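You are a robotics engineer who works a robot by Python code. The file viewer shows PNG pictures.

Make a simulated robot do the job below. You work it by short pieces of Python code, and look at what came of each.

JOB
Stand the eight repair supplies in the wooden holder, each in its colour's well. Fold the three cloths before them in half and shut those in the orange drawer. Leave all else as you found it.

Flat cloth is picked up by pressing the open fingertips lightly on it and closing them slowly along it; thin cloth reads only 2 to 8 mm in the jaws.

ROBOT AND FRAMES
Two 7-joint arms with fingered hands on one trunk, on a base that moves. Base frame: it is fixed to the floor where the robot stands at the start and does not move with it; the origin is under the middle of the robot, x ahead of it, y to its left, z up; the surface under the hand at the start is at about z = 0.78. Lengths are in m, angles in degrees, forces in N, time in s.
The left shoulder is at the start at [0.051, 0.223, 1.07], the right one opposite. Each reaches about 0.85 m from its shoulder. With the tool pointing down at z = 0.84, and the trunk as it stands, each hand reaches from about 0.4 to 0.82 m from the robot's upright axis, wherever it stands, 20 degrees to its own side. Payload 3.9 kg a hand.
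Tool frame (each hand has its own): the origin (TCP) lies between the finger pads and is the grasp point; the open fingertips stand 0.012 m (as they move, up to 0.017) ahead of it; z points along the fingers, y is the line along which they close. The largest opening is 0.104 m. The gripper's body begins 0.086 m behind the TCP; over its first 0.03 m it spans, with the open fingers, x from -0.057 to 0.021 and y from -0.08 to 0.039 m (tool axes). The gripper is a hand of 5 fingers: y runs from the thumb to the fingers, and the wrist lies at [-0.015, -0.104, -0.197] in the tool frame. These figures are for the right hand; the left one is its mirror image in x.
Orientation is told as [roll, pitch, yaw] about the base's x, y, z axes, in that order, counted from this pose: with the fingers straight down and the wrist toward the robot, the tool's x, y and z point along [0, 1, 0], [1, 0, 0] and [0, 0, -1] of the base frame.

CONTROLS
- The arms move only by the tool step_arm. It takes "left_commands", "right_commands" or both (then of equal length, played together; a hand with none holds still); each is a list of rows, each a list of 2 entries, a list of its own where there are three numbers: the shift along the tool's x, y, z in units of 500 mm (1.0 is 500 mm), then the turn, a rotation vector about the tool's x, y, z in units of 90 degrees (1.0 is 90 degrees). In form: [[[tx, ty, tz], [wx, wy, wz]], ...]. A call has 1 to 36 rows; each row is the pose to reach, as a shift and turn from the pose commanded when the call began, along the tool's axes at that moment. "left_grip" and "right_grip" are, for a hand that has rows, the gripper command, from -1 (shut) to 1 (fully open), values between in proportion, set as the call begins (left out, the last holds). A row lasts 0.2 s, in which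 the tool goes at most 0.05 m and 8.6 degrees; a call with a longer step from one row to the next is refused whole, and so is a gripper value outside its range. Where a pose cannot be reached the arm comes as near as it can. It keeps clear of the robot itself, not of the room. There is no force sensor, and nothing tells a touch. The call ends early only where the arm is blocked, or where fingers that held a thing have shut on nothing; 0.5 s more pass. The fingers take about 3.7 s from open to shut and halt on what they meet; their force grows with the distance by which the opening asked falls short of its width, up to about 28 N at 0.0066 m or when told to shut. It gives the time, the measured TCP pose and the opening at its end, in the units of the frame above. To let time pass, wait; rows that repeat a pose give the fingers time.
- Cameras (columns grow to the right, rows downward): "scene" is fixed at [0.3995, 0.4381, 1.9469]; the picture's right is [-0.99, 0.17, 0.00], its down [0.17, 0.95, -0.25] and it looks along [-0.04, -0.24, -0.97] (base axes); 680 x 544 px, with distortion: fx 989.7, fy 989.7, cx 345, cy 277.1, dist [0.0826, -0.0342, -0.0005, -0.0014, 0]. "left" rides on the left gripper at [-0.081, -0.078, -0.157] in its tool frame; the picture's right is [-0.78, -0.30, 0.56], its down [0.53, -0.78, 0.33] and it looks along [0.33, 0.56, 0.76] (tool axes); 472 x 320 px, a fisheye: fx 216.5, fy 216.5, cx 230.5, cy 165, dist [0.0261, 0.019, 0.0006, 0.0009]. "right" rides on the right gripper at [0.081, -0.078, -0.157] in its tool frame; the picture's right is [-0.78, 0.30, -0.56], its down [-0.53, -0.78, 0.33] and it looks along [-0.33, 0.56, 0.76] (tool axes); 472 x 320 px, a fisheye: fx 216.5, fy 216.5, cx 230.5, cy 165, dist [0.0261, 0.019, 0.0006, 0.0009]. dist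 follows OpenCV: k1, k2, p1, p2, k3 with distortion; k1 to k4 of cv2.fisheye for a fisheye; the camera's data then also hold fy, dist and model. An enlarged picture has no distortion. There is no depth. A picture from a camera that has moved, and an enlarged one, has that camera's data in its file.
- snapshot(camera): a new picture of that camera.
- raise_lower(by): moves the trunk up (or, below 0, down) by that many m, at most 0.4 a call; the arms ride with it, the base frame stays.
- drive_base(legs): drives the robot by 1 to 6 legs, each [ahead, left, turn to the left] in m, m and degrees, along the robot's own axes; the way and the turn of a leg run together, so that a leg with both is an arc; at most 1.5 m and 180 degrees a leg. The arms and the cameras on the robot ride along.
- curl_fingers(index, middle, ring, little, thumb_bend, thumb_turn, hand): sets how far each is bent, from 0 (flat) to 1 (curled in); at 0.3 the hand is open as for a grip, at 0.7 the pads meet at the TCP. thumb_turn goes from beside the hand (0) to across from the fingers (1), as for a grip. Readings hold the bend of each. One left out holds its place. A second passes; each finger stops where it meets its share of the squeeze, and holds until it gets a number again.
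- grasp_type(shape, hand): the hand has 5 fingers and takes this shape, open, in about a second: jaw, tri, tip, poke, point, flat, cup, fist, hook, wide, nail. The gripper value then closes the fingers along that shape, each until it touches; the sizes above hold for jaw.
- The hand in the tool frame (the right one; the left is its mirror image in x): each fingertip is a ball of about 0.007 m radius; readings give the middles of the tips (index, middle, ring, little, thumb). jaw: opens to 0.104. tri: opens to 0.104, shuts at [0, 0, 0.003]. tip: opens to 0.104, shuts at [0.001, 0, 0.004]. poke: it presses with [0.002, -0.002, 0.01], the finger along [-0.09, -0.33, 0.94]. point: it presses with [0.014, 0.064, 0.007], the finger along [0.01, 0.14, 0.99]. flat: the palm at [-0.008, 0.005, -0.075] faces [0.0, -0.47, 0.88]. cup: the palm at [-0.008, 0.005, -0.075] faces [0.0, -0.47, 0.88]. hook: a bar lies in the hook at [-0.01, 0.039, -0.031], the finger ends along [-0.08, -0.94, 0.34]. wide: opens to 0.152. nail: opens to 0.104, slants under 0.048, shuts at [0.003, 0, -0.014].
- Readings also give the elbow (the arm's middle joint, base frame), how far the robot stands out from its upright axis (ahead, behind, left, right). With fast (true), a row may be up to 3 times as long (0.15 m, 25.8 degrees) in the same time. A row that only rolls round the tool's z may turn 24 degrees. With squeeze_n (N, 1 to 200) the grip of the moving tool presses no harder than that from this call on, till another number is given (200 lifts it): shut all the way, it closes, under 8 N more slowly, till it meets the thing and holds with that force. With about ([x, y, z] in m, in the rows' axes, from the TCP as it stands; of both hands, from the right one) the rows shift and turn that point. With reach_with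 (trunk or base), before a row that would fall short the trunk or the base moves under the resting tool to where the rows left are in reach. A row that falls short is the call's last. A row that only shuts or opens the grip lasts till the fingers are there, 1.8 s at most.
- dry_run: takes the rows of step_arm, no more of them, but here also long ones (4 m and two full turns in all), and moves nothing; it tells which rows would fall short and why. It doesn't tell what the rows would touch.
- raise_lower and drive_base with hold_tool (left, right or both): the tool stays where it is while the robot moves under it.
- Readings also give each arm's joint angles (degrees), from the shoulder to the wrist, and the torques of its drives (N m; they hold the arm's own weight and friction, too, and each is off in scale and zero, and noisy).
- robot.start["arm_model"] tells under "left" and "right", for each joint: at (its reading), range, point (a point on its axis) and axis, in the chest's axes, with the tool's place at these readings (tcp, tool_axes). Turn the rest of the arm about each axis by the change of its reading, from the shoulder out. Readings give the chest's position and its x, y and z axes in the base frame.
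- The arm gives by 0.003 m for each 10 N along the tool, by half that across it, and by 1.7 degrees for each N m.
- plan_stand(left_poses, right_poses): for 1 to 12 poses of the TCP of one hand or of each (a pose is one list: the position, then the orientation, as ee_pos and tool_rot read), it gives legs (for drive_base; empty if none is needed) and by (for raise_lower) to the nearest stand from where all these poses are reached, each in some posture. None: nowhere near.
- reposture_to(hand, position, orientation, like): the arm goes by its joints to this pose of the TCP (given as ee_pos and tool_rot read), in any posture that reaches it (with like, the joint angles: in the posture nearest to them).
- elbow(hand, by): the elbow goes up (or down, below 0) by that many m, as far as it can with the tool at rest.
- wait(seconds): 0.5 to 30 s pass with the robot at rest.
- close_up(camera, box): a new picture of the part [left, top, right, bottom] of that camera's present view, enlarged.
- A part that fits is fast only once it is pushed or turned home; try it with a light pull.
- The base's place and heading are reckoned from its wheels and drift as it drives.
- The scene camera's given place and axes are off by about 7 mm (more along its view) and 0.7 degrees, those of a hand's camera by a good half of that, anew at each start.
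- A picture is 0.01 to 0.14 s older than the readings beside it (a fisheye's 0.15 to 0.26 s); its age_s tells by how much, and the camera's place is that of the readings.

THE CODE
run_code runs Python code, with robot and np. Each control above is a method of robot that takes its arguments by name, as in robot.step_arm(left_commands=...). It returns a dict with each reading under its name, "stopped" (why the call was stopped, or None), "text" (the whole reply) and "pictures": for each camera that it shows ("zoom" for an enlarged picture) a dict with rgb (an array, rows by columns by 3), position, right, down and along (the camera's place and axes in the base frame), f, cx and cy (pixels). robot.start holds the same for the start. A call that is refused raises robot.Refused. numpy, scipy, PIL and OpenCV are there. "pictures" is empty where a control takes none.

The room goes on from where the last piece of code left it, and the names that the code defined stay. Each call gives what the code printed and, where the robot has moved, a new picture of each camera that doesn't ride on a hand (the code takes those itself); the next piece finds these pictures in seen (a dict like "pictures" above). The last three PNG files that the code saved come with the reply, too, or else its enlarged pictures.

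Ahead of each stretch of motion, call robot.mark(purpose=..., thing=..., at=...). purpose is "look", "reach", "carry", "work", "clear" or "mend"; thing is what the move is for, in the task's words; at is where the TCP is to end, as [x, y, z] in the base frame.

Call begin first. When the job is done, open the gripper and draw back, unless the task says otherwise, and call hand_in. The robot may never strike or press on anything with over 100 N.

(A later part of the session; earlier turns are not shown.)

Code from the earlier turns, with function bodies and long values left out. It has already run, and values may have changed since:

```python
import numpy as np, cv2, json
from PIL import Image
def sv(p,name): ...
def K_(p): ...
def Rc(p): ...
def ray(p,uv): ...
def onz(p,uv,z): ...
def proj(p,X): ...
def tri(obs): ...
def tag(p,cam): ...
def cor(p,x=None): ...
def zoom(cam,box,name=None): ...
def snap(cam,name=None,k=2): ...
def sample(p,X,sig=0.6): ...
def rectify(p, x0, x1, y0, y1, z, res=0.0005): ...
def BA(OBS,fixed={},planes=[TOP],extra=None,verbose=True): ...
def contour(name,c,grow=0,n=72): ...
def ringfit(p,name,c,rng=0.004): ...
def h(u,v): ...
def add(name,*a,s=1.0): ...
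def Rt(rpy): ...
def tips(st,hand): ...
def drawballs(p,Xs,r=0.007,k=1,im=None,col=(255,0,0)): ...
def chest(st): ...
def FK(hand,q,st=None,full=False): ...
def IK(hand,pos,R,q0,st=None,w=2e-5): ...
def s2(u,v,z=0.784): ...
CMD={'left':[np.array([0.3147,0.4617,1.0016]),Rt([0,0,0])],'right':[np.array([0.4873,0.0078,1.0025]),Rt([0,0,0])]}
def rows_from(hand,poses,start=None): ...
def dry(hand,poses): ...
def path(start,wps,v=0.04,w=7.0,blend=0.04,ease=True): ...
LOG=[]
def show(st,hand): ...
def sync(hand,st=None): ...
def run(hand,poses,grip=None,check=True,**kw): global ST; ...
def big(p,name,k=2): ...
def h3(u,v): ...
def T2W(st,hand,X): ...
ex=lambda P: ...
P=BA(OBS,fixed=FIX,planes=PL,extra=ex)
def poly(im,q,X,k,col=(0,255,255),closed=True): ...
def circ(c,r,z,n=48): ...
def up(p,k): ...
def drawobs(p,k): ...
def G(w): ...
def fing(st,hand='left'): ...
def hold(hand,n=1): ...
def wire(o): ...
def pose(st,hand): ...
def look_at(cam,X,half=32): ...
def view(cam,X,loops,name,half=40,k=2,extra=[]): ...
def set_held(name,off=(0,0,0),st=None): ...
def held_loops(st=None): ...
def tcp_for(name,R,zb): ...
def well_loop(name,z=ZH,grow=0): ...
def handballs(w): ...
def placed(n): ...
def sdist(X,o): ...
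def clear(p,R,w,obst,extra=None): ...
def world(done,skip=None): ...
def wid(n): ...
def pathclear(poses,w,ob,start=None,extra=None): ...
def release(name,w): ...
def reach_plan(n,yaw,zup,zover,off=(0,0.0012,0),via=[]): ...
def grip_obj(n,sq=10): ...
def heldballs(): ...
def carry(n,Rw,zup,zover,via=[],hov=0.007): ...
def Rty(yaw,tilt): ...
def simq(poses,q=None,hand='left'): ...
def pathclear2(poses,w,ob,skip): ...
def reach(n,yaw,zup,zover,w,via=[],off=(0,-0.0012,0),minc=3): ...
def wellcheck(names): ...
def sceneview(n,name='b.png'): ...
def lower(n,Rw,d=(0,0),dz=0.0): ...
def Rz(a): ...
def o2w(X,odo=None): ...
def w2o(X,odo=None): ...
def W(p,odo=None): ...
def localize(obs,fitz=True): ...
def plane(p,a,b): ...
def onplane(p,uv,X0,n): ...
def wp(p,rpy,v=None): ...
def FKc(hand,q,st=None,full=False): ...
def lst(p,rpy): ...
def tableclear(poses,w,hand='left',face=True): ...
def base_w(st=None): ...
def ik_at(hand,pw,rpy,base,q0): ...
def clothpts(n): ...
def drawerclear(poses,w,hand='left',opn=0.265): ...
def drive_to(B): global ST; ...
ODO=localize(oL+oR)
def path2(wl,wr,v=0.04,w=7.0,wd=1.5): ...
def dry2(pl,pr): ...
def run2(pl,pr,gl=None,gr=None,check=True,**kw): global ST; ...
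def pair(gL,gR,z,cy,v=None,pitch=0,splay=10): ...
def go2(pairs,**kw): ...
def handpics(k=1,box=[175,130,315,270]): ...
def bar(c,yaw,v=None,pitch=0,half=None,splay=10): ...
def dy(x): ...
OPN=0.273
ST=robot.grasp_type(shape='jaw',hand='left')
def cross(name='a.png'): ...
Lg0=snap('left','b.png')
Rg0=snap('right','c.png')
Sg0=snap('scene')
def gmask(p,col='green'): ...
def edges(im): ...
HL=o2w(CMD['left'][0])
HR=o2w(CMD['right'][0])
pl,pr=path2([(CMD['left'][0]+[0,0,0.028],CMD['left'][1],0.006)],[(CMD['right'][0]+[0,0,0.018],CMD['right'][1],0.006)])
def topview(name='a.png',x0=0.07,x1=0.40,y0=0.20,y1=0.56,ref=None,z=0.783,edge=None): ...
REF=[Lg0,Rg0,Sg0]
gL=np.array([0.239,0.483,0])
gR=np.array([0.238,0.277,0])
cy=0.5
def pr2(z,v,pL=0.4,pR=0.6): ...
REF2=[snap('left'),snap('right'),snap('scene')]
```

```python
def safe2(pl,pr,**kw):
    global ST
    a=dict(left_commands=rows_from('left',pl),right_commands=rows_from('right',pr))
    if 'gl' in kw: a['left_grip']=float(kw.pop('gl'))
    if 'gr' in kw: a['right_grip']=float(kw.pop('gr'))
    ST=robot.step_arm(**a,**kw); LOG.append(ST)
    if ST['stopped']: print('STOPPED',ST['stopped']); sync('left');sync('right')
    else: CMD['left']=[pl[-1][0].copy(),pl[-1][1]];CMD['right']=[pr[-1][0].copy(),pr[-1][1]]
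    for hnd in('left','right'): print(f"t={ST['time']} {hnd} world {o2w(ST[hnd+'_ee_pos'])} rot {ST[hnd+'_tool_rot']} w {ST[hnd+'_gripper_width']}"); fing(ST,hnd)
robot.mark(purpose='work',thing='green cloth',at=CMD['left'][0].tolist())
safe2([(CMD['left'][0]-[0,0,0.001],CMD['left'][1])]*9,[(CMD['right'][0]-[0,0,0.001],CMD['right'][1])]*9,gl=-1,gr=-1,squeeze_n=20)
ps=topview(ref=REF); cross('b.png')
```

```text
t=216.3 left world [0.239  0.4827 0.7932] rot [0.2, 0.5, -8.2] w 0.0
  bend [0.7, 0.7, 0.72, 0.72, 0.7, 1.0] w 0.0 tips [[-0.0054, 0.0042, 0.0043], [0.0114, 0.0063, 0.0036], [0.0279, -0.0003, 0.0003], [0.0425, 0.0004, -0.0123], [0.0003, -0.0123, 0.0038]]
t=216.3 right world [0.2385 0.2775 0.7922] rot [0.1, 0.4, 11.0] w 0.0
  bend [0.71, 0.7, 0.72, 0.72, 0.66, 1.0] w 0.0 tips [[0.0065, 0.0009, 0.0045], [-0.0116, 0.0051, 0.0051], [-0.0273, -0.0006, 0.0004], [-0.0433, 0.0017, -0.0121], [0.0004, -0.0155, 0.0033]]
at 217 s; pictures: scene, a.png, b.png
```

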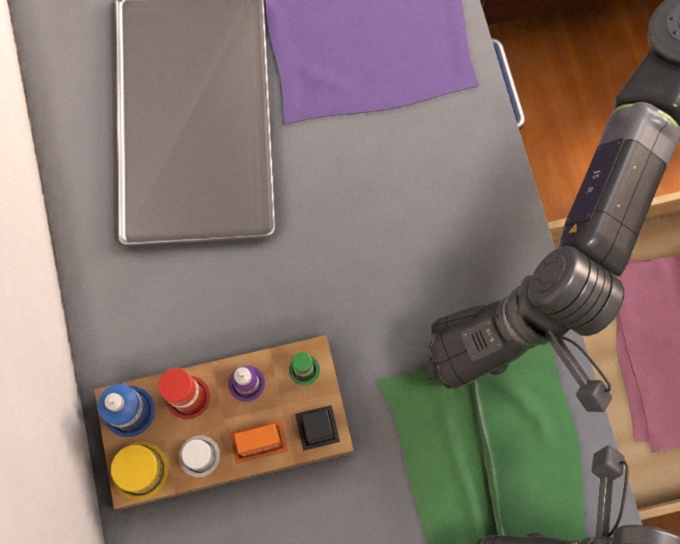

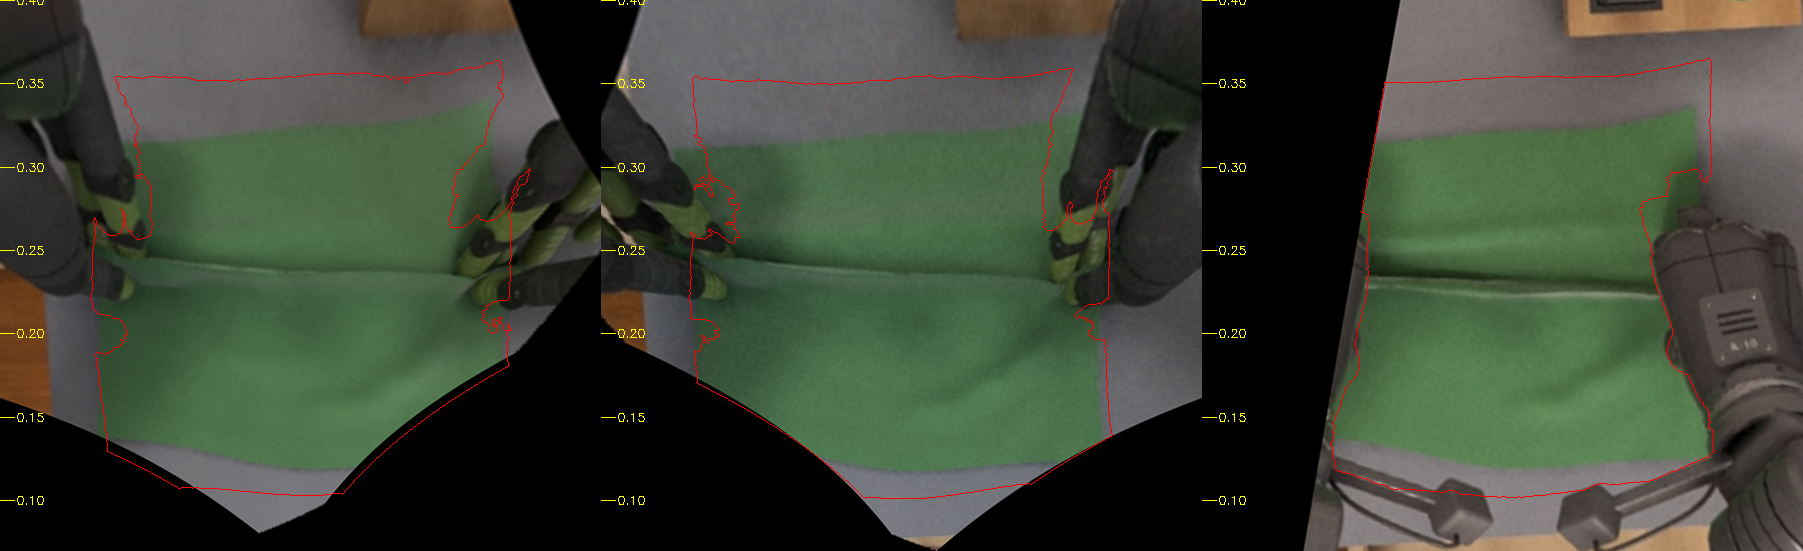

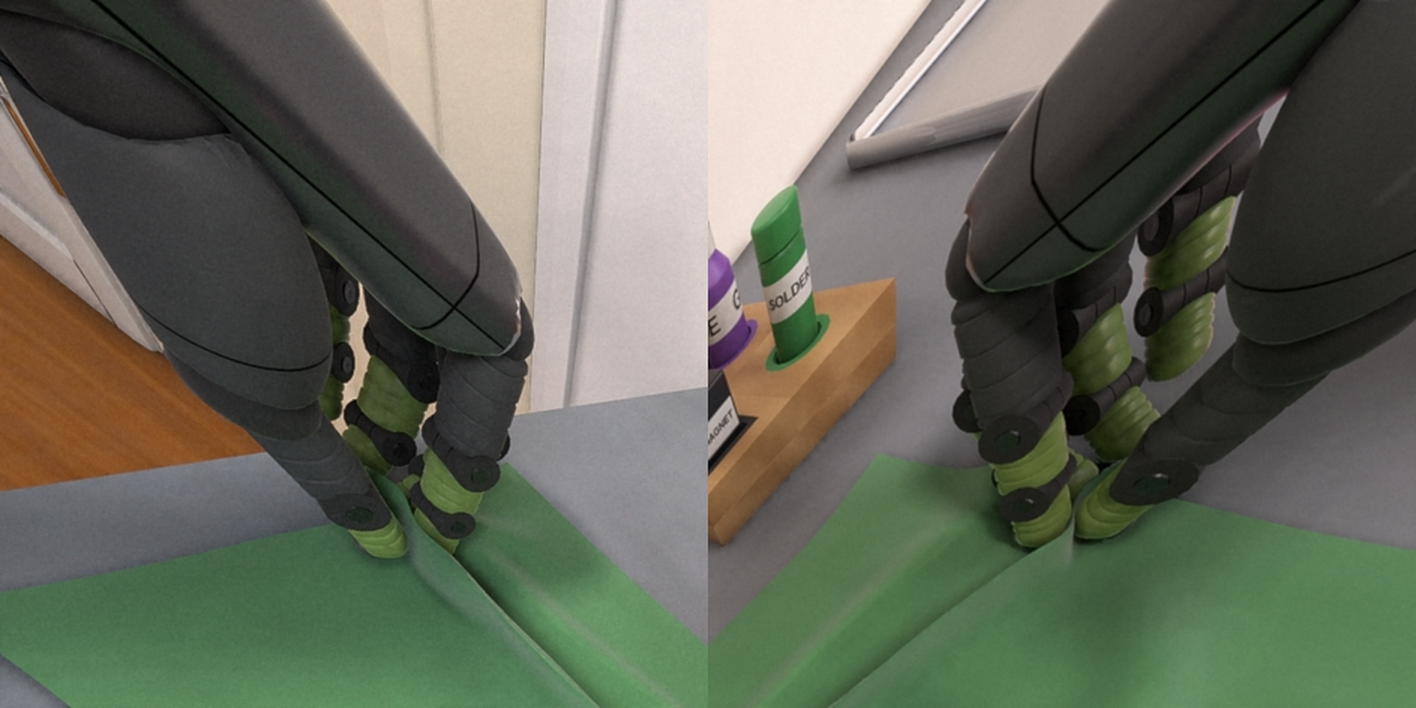

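```python
HL=o2w(CMD['left'][0]); HR=o2w(CMD['right'][0]); HALF=np.linalg.norm((HL-HR)[:2])/2; MID=(HL+HR)/2; u=(HL-HR)*[1,1,0]/(2*HALF); cy=np.degrees(np.arctan2(-u[0],u[1])); print(MID,cy,HALF)
robot.mark(purpose='work',thing='green cloth',at=w2o([HL[0]-0.01,HL[1],0.915]).tolist())
pp=[bar((MID[0],MID[1],0.815),cy,0.007),bar((MID[0]-0.008,MID[1],0.915),1.5,0.015)]
pl,pr=path2([a for a,b in pp],[b for a,b in pp]); print(dry2(pl,pr).split('\n')[0]); safe2(pl,pr)
La=snap('left','a.png');Ra=snap('right','b.png')
```

```text
[0.2384 0.3801 0.7911] -0.0848830424360027 0.10290174925626874
every row is in reach
t=220.7 left world [0.2275 0.4821 0.9148] rot [-0.1, -0.1, -8.4] w 0.0
  bend [0.68, 0.7, 0.72, 0.72, 0.7, 1.0] w 0.0 tips [[-0.0055, 0.0051, 0.0056], [0.0108, 0.0068, 0.0047], [0.0279, -0.0003, 0.0003], [0.0425, 0.0004, -0.0123], [0.0006, -0.0083, 0.004]]
t=220.7 right world [0.2319 0.2765 0.9147] rot [0.1, 0.0, 11.9] w 0.0
  bend [0.7, 0.71, 0.72, 0.72, 0.67, 1.0] w 0.0 tips [[0.0062, 0.0022, 0.0045], [-0.0113, 0.0038, 0.0024], [-0.0273, -0.0006, 0.0004], [-0.0433, 0.0017, -0.0121], [-0.0013, -0.0111, 0.0025]]
at 222 s; pictures: scene, a.png, b.png
```

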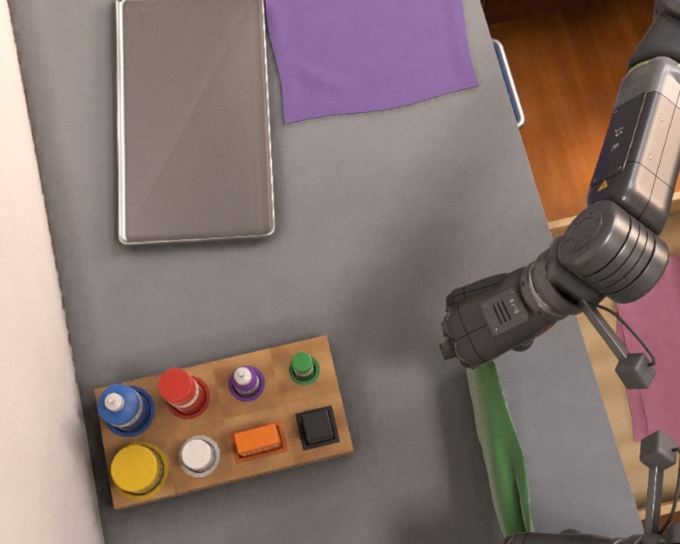

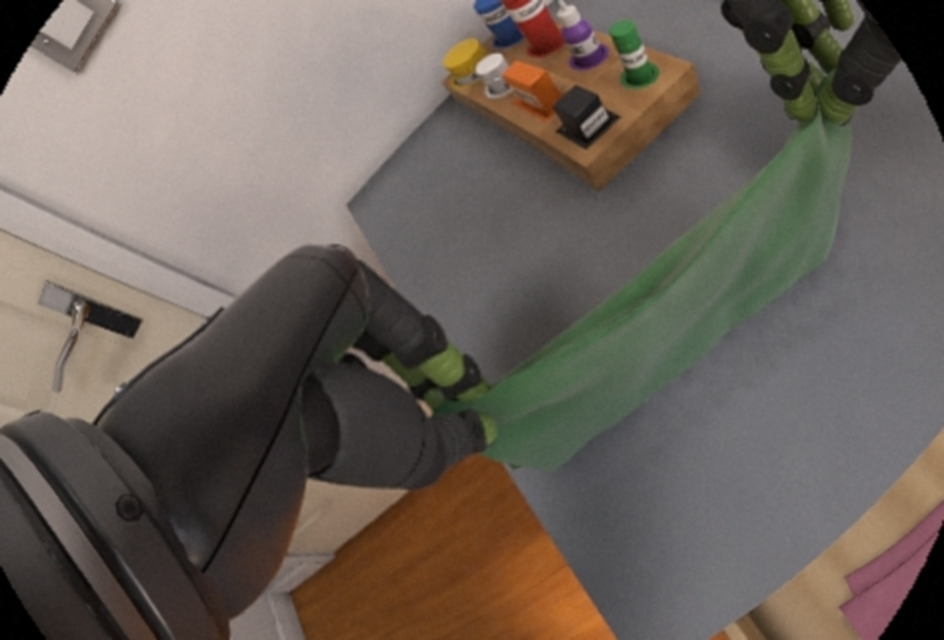

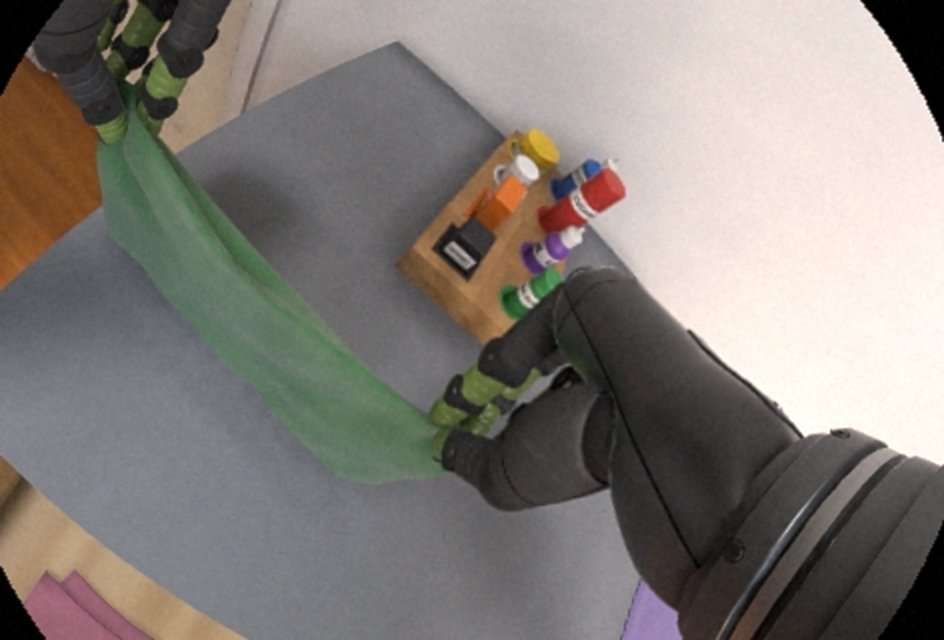

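```python
def goS(pp,**kw):
    pl,pr=path2([a for a,b in pp],[b for a,b in pp]); t=dry2(pl,pr); assert 'fall short' not in t,t; safe2(pl,pr,**kw)
y0=0.30
robot.mark(purpose='work',thing='green cloth',at=w2o([0.095,y0+HALF,0.80]).tolist())
goS([bar((0.228,y0+0.006,0.912),3.2,0.02),bar((0.208,y0+0.005,0.885),3.2,0.016),bar((0.145,y0+0.002,0.824),3.2,0.018),bar((0.10,y0,0.80),3.2,0.014)])
zsb=zoom('scene',[400,280,680,544],'a.png')
La=snap('left','b.png');Ra=snap('right','c.png')
```

```text
t=226.6 left world [0.0944 0.4028 0.7993] rot [0.0, 0.0, -6.5] w 0.0
  bend [0.68, 0.7, 0.72, 0.72, 0.7, 1.0] w 0.0 tips [[-0.0055, 0.0051, 0.0056], [0.0108, 0.0068, 0.0047], [0.0279, -0.0003, 0.0003], [0.0425, 0.0004, -0.0123], [0.0008, -0.0084, 0.0045]]
t=226.6 right world [0.1049 0.1966 0.7996] rot [0.1, 0.4, 13.8] w 0.0
  bend [0.7, 0.71, 0.72, 0.72, 0.67, 1.0] w 0.0 tips [[0.0062, 0.0022, 0.0045], [-0.0113, 0.0038, 0.0024], [-0.0273, -0.0006, 0.0004], [-0.0433, 0.0017, -0.0121], [-0.0013, -0.0111, 0.0025]]
at 227 s; pictures: scene, a.png, b.png, c.png
```

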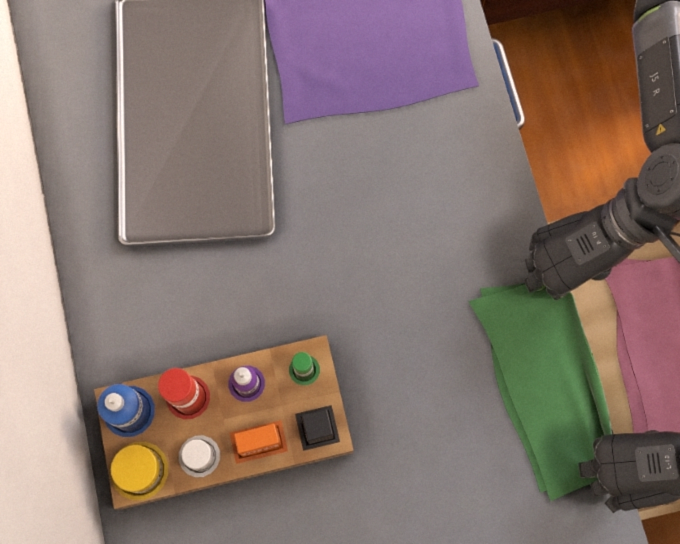

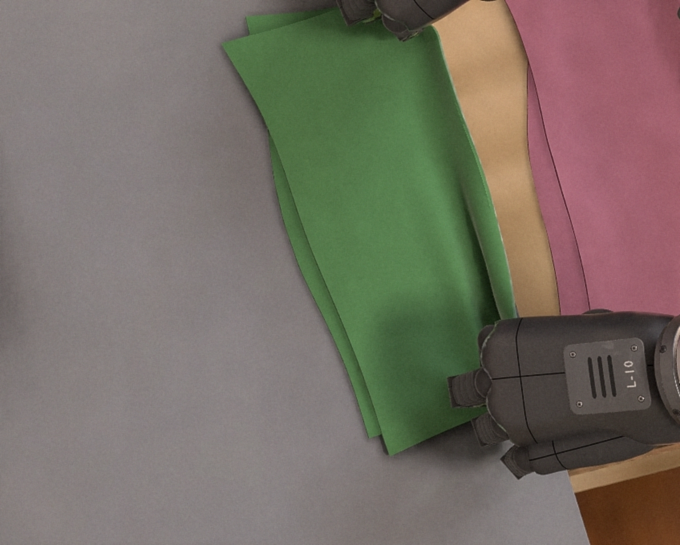

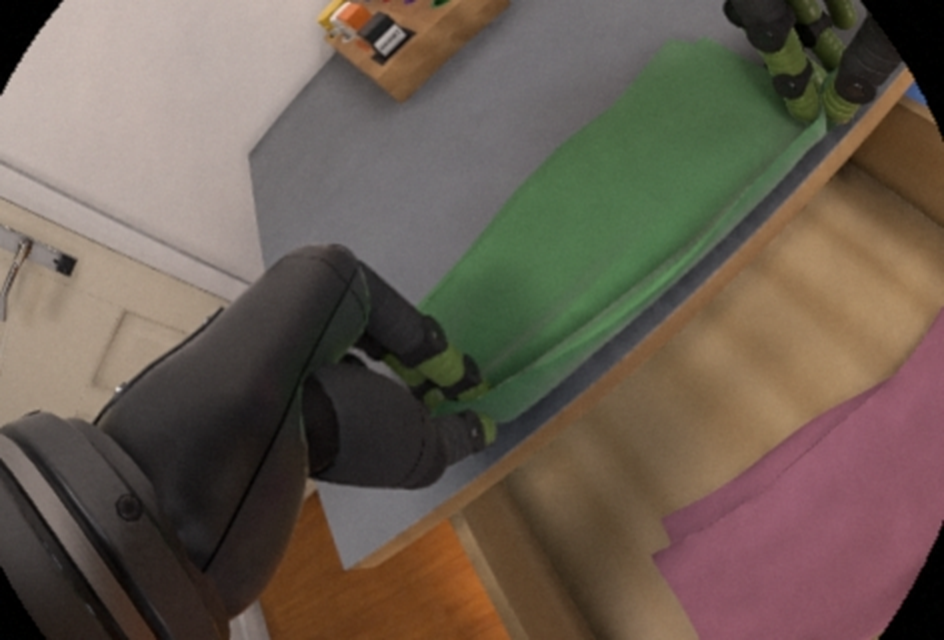

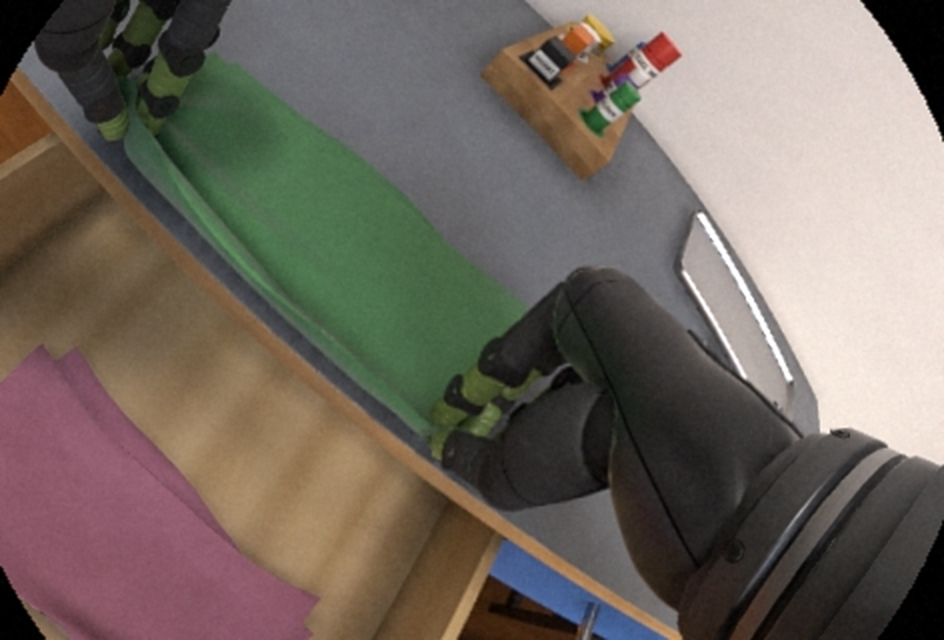

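```python
carry_=[bar((0.062,0.295,0.832),3.2,0.018),bar((0.03,dy(0.03),0.862),3.2,0.018),bar((0.028,dy(0.028),0.815),3.2,0.015)]
lay_=[bar((0.022,dy(0.02),0.785),3.2,0.014),bar((0.0,dy(0),0.755),3.2,0.015),bar((-0.052,dy(-0.05),0.705),3.2,0.016),bar((-0.083,dy(-0.083),0.685),3.2,0.011,pitch=1)]
pl,pr=path2([a for a,b in carry_+lay_],[b for a,b in carry_+lay_]); print(len(pl),drawerclear(pl[3:],0.005,opn=OPN),drawerclear(pr[3:],0.005,'right',opn=OPN))
robot.mark(purpose='carry',thing='green cloth',at=lay_[-1][0][0].tolist())
goS(carry_)
La=snap('left','a.png')
assert ST['stopped'] is None
goS(lay_)
La=snap('left','b.png');Ra=snap('right','c.png')
```

```text
23 {'front': 28, 'lw': 22, 'rw': 213, 'floor': 4, 'table': 26, 'bar': 96} {'front': 28, 'lw': 210, 'rw': 25, 'floor': 4, 'table': 26, 'bar': 95}
t=229.3 left world [0.0218 0.3878 0.8138] rot [-0.1, 0.0, -6.5] w 0.0
  bend [0.68, 0.7, 0.72, 0.72, 0.7, 1.0] w 0.0 tips [[-0.0055, 0.0051, 0.0056], [0.0108, 0.0068, 0.0047], [0.0279, -0.0003, 0.0003], [0.0425, 0.0004, -0.0123], [0.0008, -0.0084, 0.0045]]
t=229.3 right world [0.0329 0.1815 0.8144] rot [-0.1, 0.0, 13.8] w 0.0
  bend [0.7, 0.71, 0.72, 0.72, 0.67, 1.0] w 0.0 tips [[0.0062, 0.0022, 0.0045], [-0.0113, 0.0038, 0.0024], [-0.0273, -0.0006, 0.0004], [-0.0433, 0.0017, -0.0121], [-0.0013, -0.0111, 0.0025]]
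t=234.1 left world [-0.0894  0.3815  0.6843] rot [-0.1, 1.0, -6.5] w 0.0
  bend [0.68, 0.7, 0.72, 0.72, 0.7, 1.0] w 0.0 tips [[-0.0055, 0.0051, 0.0056], [0.0108, 0.0068, 0.0047], [0.0279, -0.0003, 0.0003], [0.0425, 0.0004, -0.0123], [0.0008, -0.0084, 0.0045]]
t=234.1 right world [-0.0781  0.1753  0.6852] rot [0.3, 0.9, 13.8] w 0.0
  bend [0.7, 0.71, 0.72, 0.72, 0.67, 1.0] w 0.0 tips [[0.0062, 0.0022, 0.0045], [-0.0113, 0.0038, 0.0024], [-0.0273, -0.0006, 0.0004], [-0.0433, 0.0017, -0.0121], [-0.0013, -0.0111, 0.0025]]
at 235 s; pictures: scene, a.png, b.png, c.png
```

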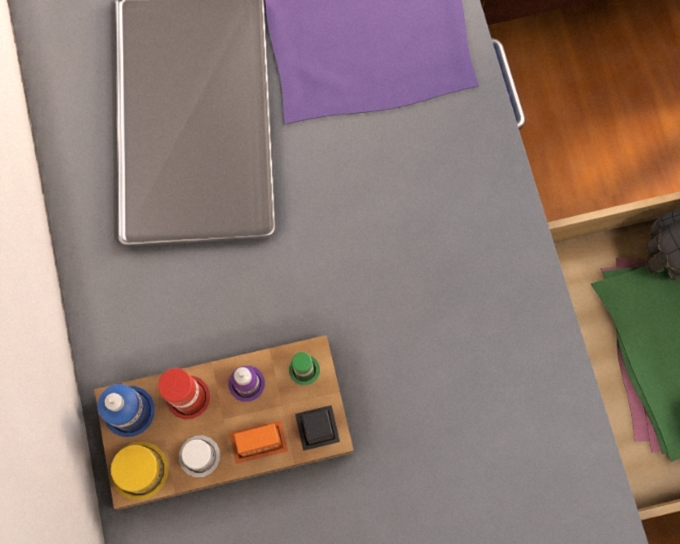

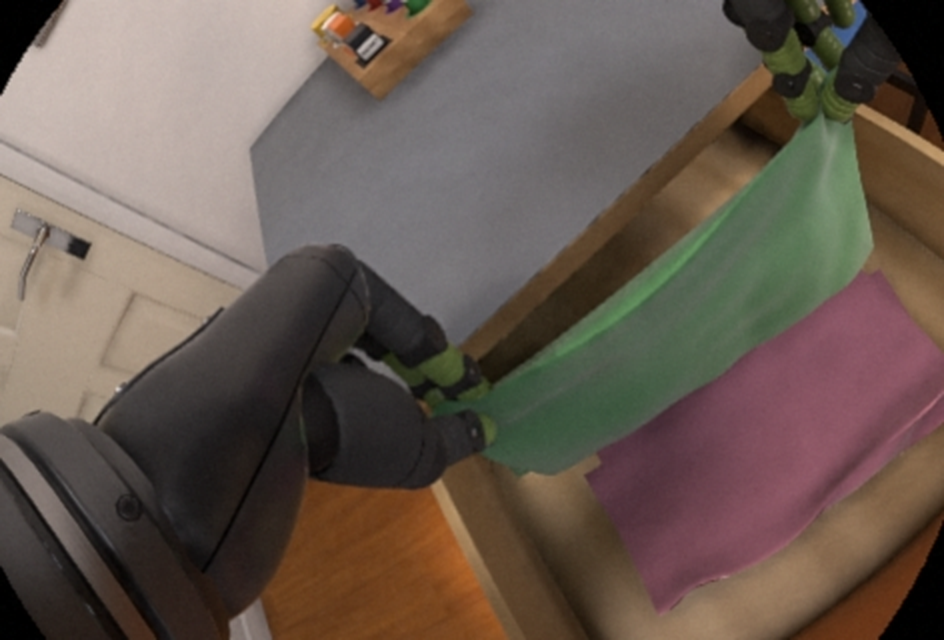

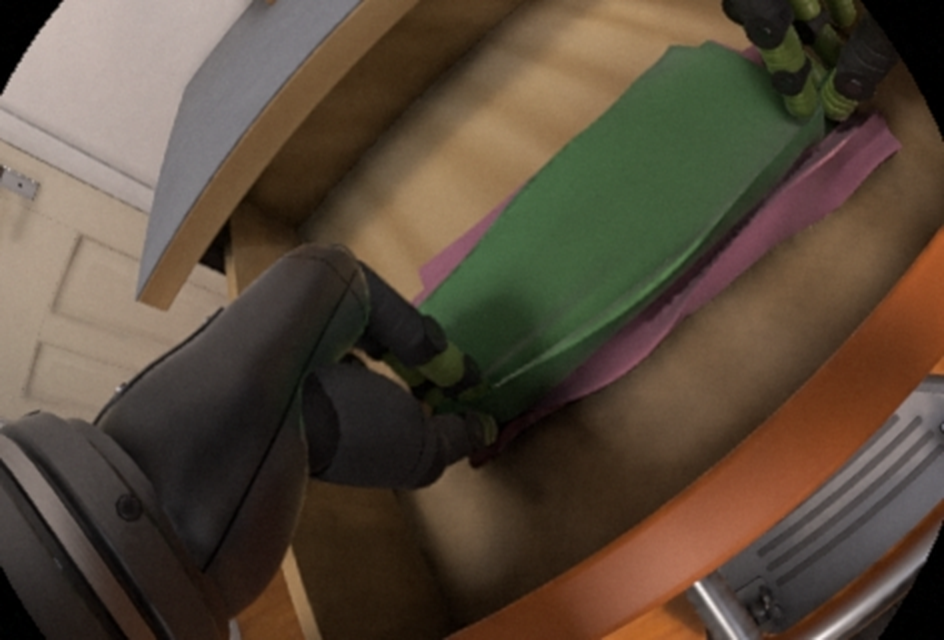

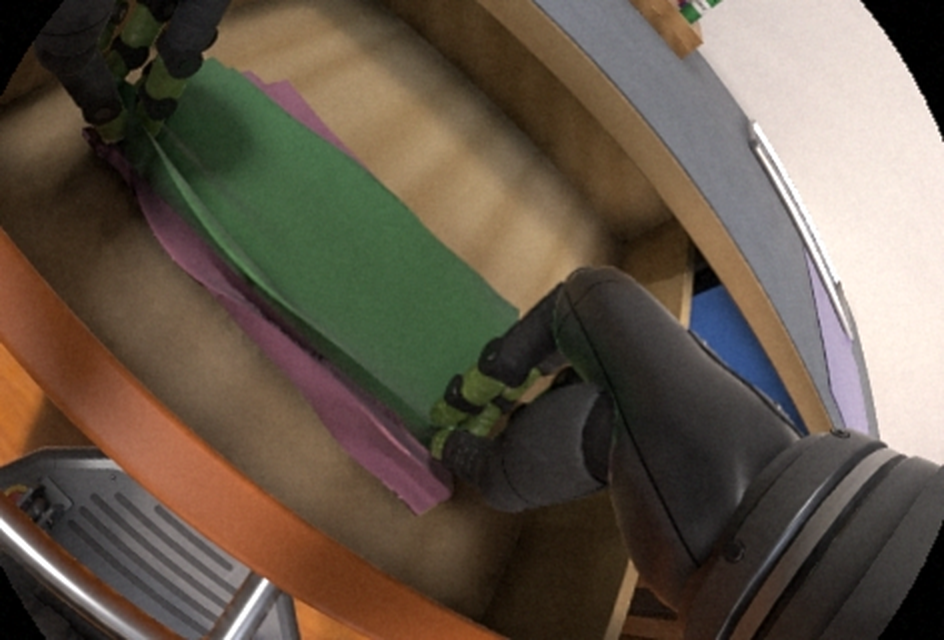

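```python
br=[bar((-0.103,dy(-0.1),0.688),3.2,0.007,pitch=4)]
pl,pr=path2([a for a,b in br],[b for a,b in br]); print(drawerclear(pl,0.022,opn=OPN))
robot.mark(purpose='clear',thing='green cloth',at=br[-1][0][0].tolist())
safe2(hold('left',1),hold('right',1),gl=G(0.022),gr=G(0.022))
cross('a.png')
goS(br)
cross('b.png')
```

```text
{'front': 11, 'lw': 22, 'rw': 213, 'floor': 4, 'table': 119, 'bar': 81}
t=236.8 left world [-0.0893  0.3815  0.6844] rot [-0.2, 1.0, -6.5] w 0.022
  bend [0.62, 0.61, 0.62, 0.61, 0.62, 1.0] w 0.022 tips [[-0.0058, 0.018, 0.0038], [0.0114, 0.0174, 0.0041], [0.0278, 0.0177, -0.0002], [0.0426, 0.0208, -0.0118], [0.0002, -0.0186, 0.0028]]
t=236.8 right world [-0.0781  0.1753  0.6853] rot [0.3, 0.9, 13.8] w 0.0215
  bend [0.62, 0.61, 0.62, 0.61, 0.62, 1.0] w 0.0215 tips [[0.0062, 0.0175, 0.0033], [-0.0115, 0.0188, 0.004], [-0.0276, 0.0192, 0.0], [-0.043, 0.0205, -0.0118], [-0.0005, -0.0189, 0.0026]]
t=238.3 left world [-0.1084  0.3809  0.687 ] rot [-0.6, 3.9, -6.5] w 0.0222
  bend [0.62, 0.62, 0.62, 0.61, 0.62, 1.0] w 0.0222 tips [[-0.0058, 0.018, 0.0038], [0.0114, 0.0174, 0.0041], [0.0285, 0.0184, 0.0], [0.0426, 0.0208, -0.0118], [0.0002, -0.0186, 0.0028]]
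t=238.3 right world [-0.0985  0.1743  0.6878] rot [0.9, 3.9, 13.7] w 0.0213
  bend [0.62, 0.61, 0.61, 0.61, 0.62, 1.0] w 0.0213 tips [[0.0062, 0.0175, 0.0033], [-0.0115, 0.0188, 0.004], [-0.0276, 0.0192, 0.0], [-0.043, 0.0205, -0.0118], [-0.0005, -0.0189, 0.0026]]
at 238 s; pictures: scene, a.png, b.png
```

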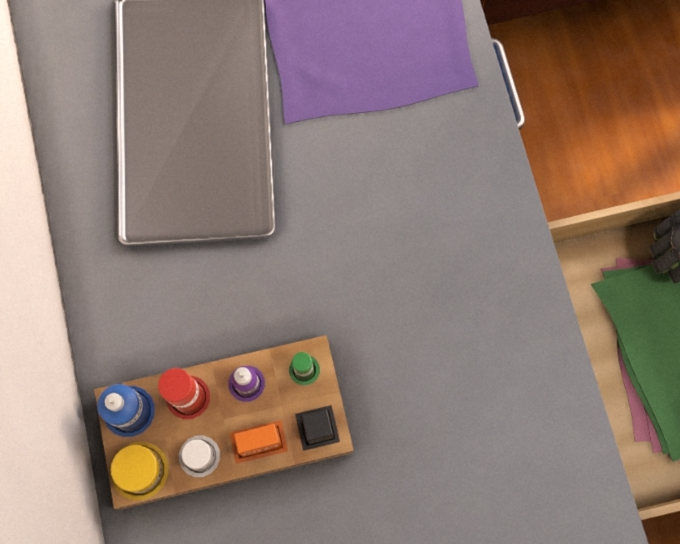

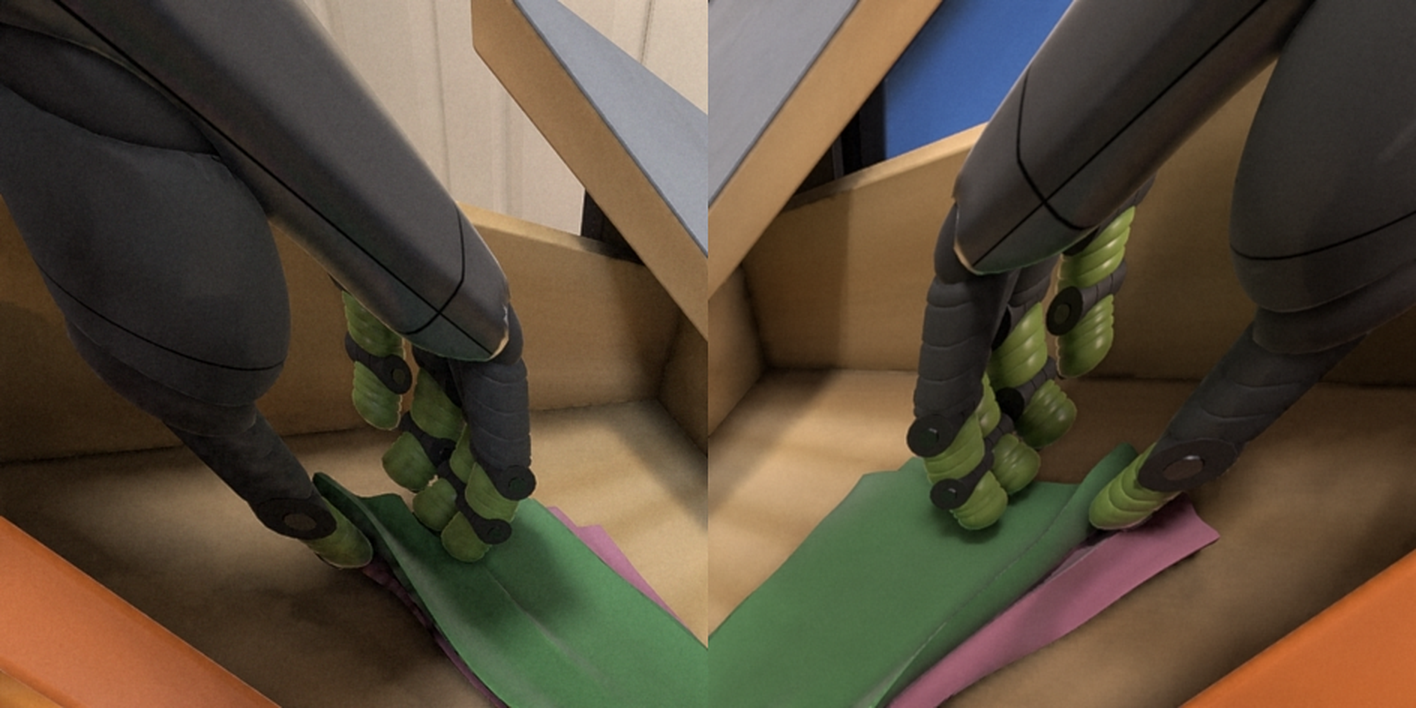

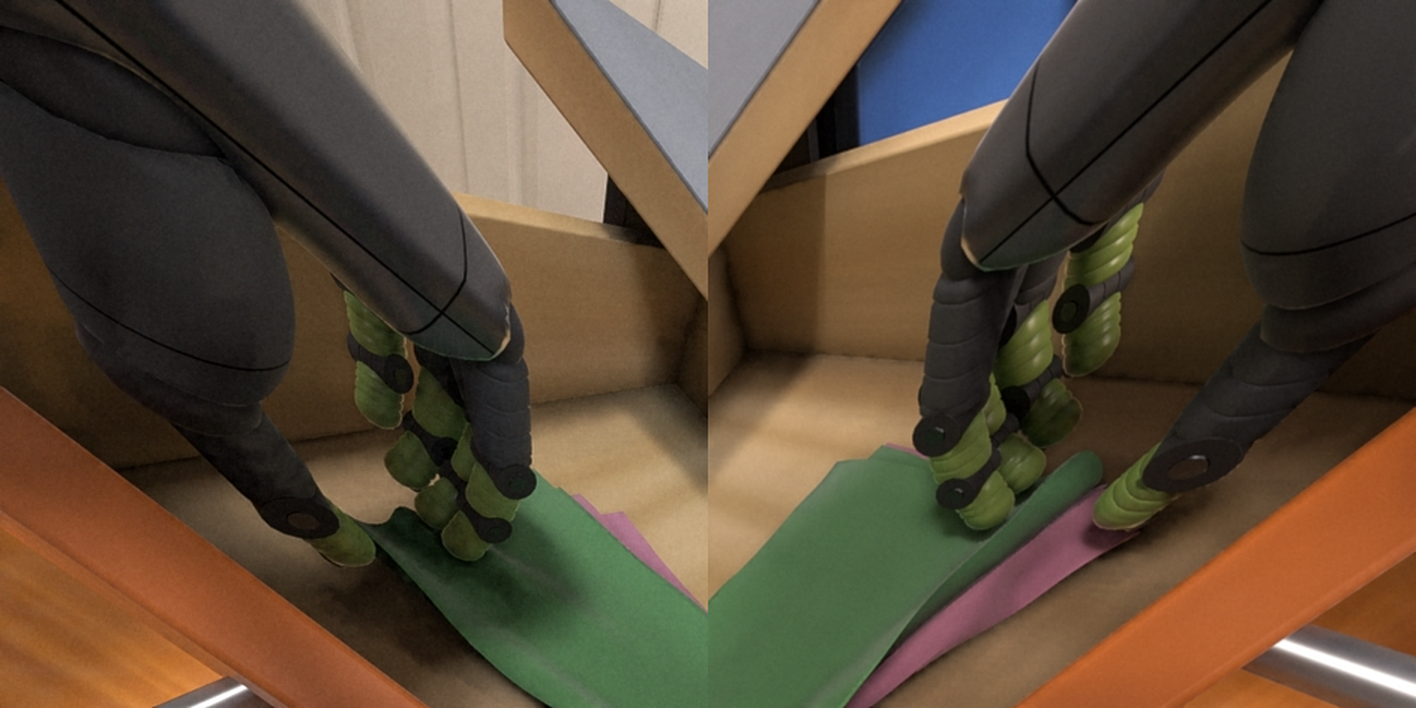

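```python
up_=[bar((-0.104,dy(-0.1),0.725),3.2,0.015,pitch=4),bar((-0.04,0.275,0.80),3.2,0.04,pitch=2),bar((0.02,0.26,0.87),3.0,0.04)]
pl,pr=path2([a for a,b in up_],[b for a,b in up_]); print(len(pl),drawerclear(pl,0.024,opn=OPN),drawerclear(pr,0.024,'right',opn=OPN))
robot.mark(purpose='reach',thing='purple cloth',at=w2o([0.265,-0.10,0.79]).tolist())
goS(up_)
def drawerview(name='a.png',z=0.668):
    zl=zoom('left',[262,120,462,320]); zr_=zoom('right',[0,120,200,320])
    Image.fromarray(np.vstack([rectify(W(p),-0.17,0.09,0.09,0.48,z,res=0.0005) for p in(zl,zr_)])).save(name)
drawerview(); snap('left','b.png')
```

```text
9 {'front': 11, 'lw': 22, 'rw': 219, 'floor': 11, 'table': 78, 'bar': 82} {'front': 11, 'lw': 216, 'rw': 26, 'floor': 11, 'table': 79, 'bar': 81}
Traceback (most recent call last):
  File "code105", line 5, in <module>
    goS(up_)
    ~~~^^^^^
  File "code102", line 3, in goS
    pl,pr=path2([a for a,b in pp],[b for a,b in pp]); t=dry2(pl,pr); assert 'fall short' not in t,t; safe2(pl,pr,**kw)
                                                                            ^^^^^^^^^^^^^^^^^^^^^
AssertionError: left hand would fall short: row 3, 4, 5 (row 3: joint 4 at its end (1 is at the shoulder); short by 0.012 m and 0.0 degrees; another posture of the arm reaches the last pose; with reach_with the robot looks for a place from which the rows are in reach)
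left fingertips at the last pose, as now bent (base frame): [[0.027, 0.361, 0.867], [0.029, 0.378, 0.867], [0.032, 0.395, 0.871], [0.034, 0.41, 0.883], [-0.009, 0.371, 0.868]]
right fingertips at the last pose, as now bent (base frame): [[0.038, 0.173, 0.867], [0.042, 0.157, 0.867], [0.046, 0.14, 0.871], [0.052, 0.126, 0.883], [0.003, 0.158, 0.868]]
at 238 s; pictures: scene
```

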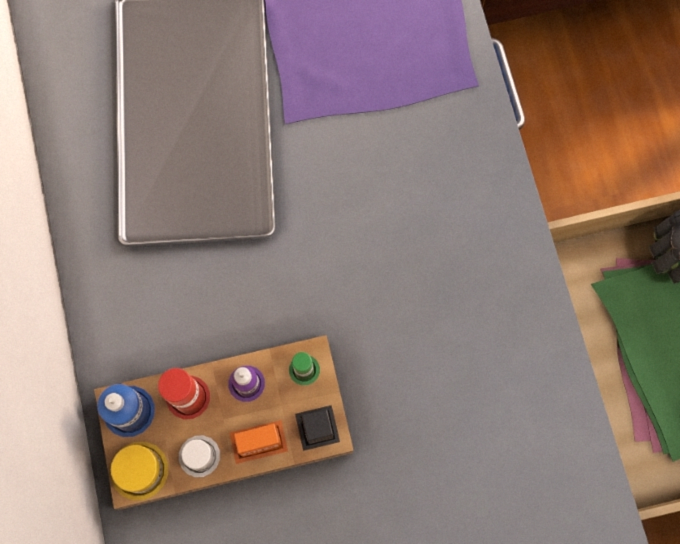

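```python
up_=[bar((-0.102,dy(-0.1),0.712),3.2,0.012,pitch=4),bar((-0.025,0.285,0.795),3.2,0.04,pitch=3),bar((0.03,0.27,0.87),3.0,0.04)]
pl,pr=path2([a for a,b in up_],[b for a,b in up_]); print(len(pl),drawerclear(pl,0.024,opn=OPN),drawerclear(pr,0.024,'right',opn=OPN))
goS(up_)
def drawerview(name='a.png',z=0.668):
    zl=zoom('left',[262,120,462,320]); zr_=zoom('right',[0,120,200,320])
    Image.fromarray(np.vstack([rectify(W(p),-0.17,0.09,0.09,0.48,z,res=0.0005) for p in(zl,zr_)])).save(name)
drawerview(); snap('left','b.png')
```

```text
9 {'front': 11, 'lw': 22, 'rw': 218, 'floor': 10, 'table': 65, 'bar': 82} {'front': 11, 'lw': 215, 'rw': 26, 'floor': 10, 'table': 65, 'bar': 81}
t=240.5 left world [0.0249 0.3727 0.8693] rot [0.1, 0.0, -6.6] w 0.0222
  bend [0.62, 0.62, 0.62, 0.61, 0.62, 1.0] w 0.0222 tips [[-0.0058, 0.018, 0.0038], [0.0114, 0.0174, 0.0041], [0.0285, 0.0184, 0.0], [0.0426, 0.0208, -0.0118], [0.0002, -0.0186, 0.0028]]
t=240.5 right world [0.0348 0.1666 0.8706] rot [0.2, -0.1, 13.5] w 0.0211
  bend [0.62, 0.61, 0.61, 0.61, 0.62, 1.0] w 0.0211 tips [[0.0062, 0.0175, 0.0033], [-0.0115, 0.0188, 0.004], [-0.0276, 0.0192, 0.0], [-0.043, 0.0205, -0.0118], [-0.0005, -0.0189, 0.0026]]
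at 240 s; pictures: scene, a.png, b.png
```

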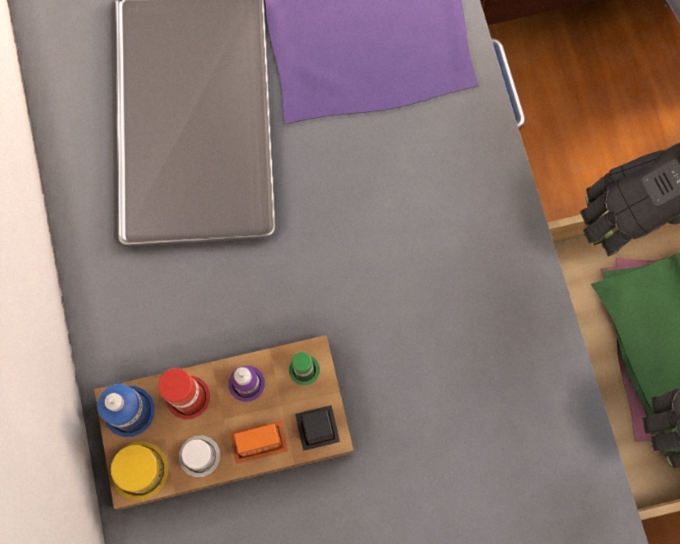

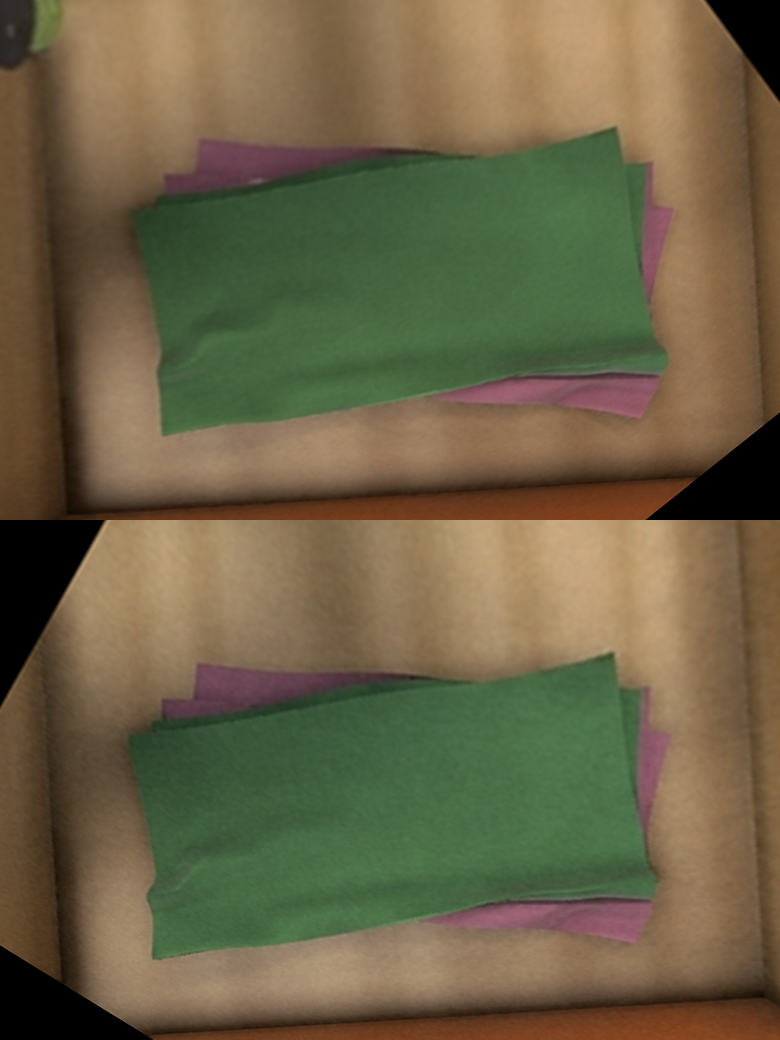

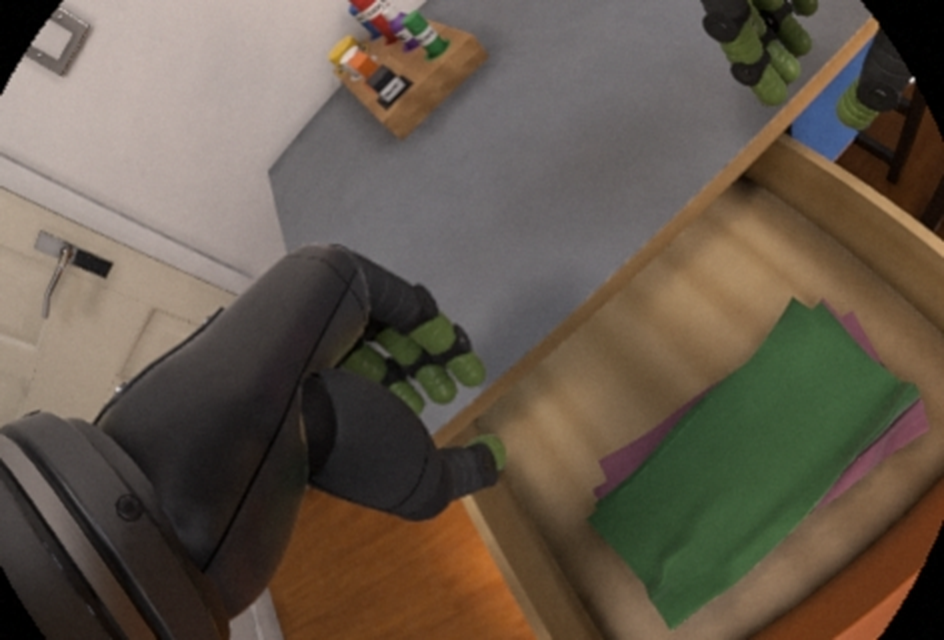

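```python
print(ODO, HALF)
print({k:v for k,v in P.items()})
s=snap('scene','s0.png')
```

```text
[ 0.0018 -0.0061 -0.0015 -0.0073] 0.10290174925626874
{'A': array([0.6556, 0.2217, 0.8175]), 'B': array([0.386 , 0.208 , 0.8174]), 'C': array([0.3778, 0.3421, 0.8175]), 'D': array([0.6489, 0.3569, 0.8174]), 'black': array([0.4145, 0.3108, 0.8175]), 'blue': array([0.621 , 0.2541, 0.8176]), 'bn': array([ 0.5363, -0.1518,  0.8918]), 'green': array([0.418 , 0.2433, 0.8176]), 'greenc': array([0.3659, 0.2538, 0.7849]), 'gt': array([ 0.6185, -0.0409,  0.8523]), 'k1': array([ 0.4795, -0.0533,  0.8338]), 'k2': array([ 0.4514, -0.0498,  0.8338]), 'k3': array([ 0.4794, -0.0527,  0.7869]), 'k4': array([ 0.4515, -0.05  ,  0.7869]), 'k5': array([ 0.4766, -0.0809,  0.8338]), 'k6': array([ 0.4483, -0.0777,  0.8338]), 'o1': array([0.5005, 0.0304, 0.8408]), 'o2': array([0.4593, 0.0129, 0.841 ]), 'o3': array([0.5092, 0.0113, 0.841 ]), 'o4': array([ 0.4674, -0.007 ,  0.8409]), 'o5': array([0.4589, 0.0128, 0.7869]), 'orange': array([0.4821, 0.3145, 0.8176]), 'pink2': array([ 0.383 , -0.0349,  0.7849]), 'pinkc': array([0.3724, 0.2139, 0.785 ]), 'pn': array([ 0.5272, -0.2292,  0.8718]), 'pur1': array([ 0.3897, -0.076 ,  0.7849]), 'pur2': array([ 0.4008, -0.3224,  0.7848]), 'purple': array([0.4857, 0.2469, 0.8176]), 'red': array([0.5533, 0.2505, 0.8176]), 'rt': array([ 0.551 , -0.0488,  0.8959]), 'white': array([0.5498, 0.3181, 0.8176]), 'wt': array([ 0.4457, -0.2195,  0.8343]), 'yellow': array([0.6174, 0.3217, 0.8177]), 'yt': array([ 0.4541, -0.1428,  0.8305]), 'pink3': array([0.1212, 0.206 , 0.785 ]), 'green2': array([0.1141, 0.2459, 0.785 ]), 'pink4': array([ 0.1308, -0.0434,  0.785 ]), 'pur3': array([ 0.1383, -0.0829,  0.785 ]), 'pur4': array([ 0.1482, -0.3326,  0.785 ])}
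at 240 s; pictures: s0.png
```

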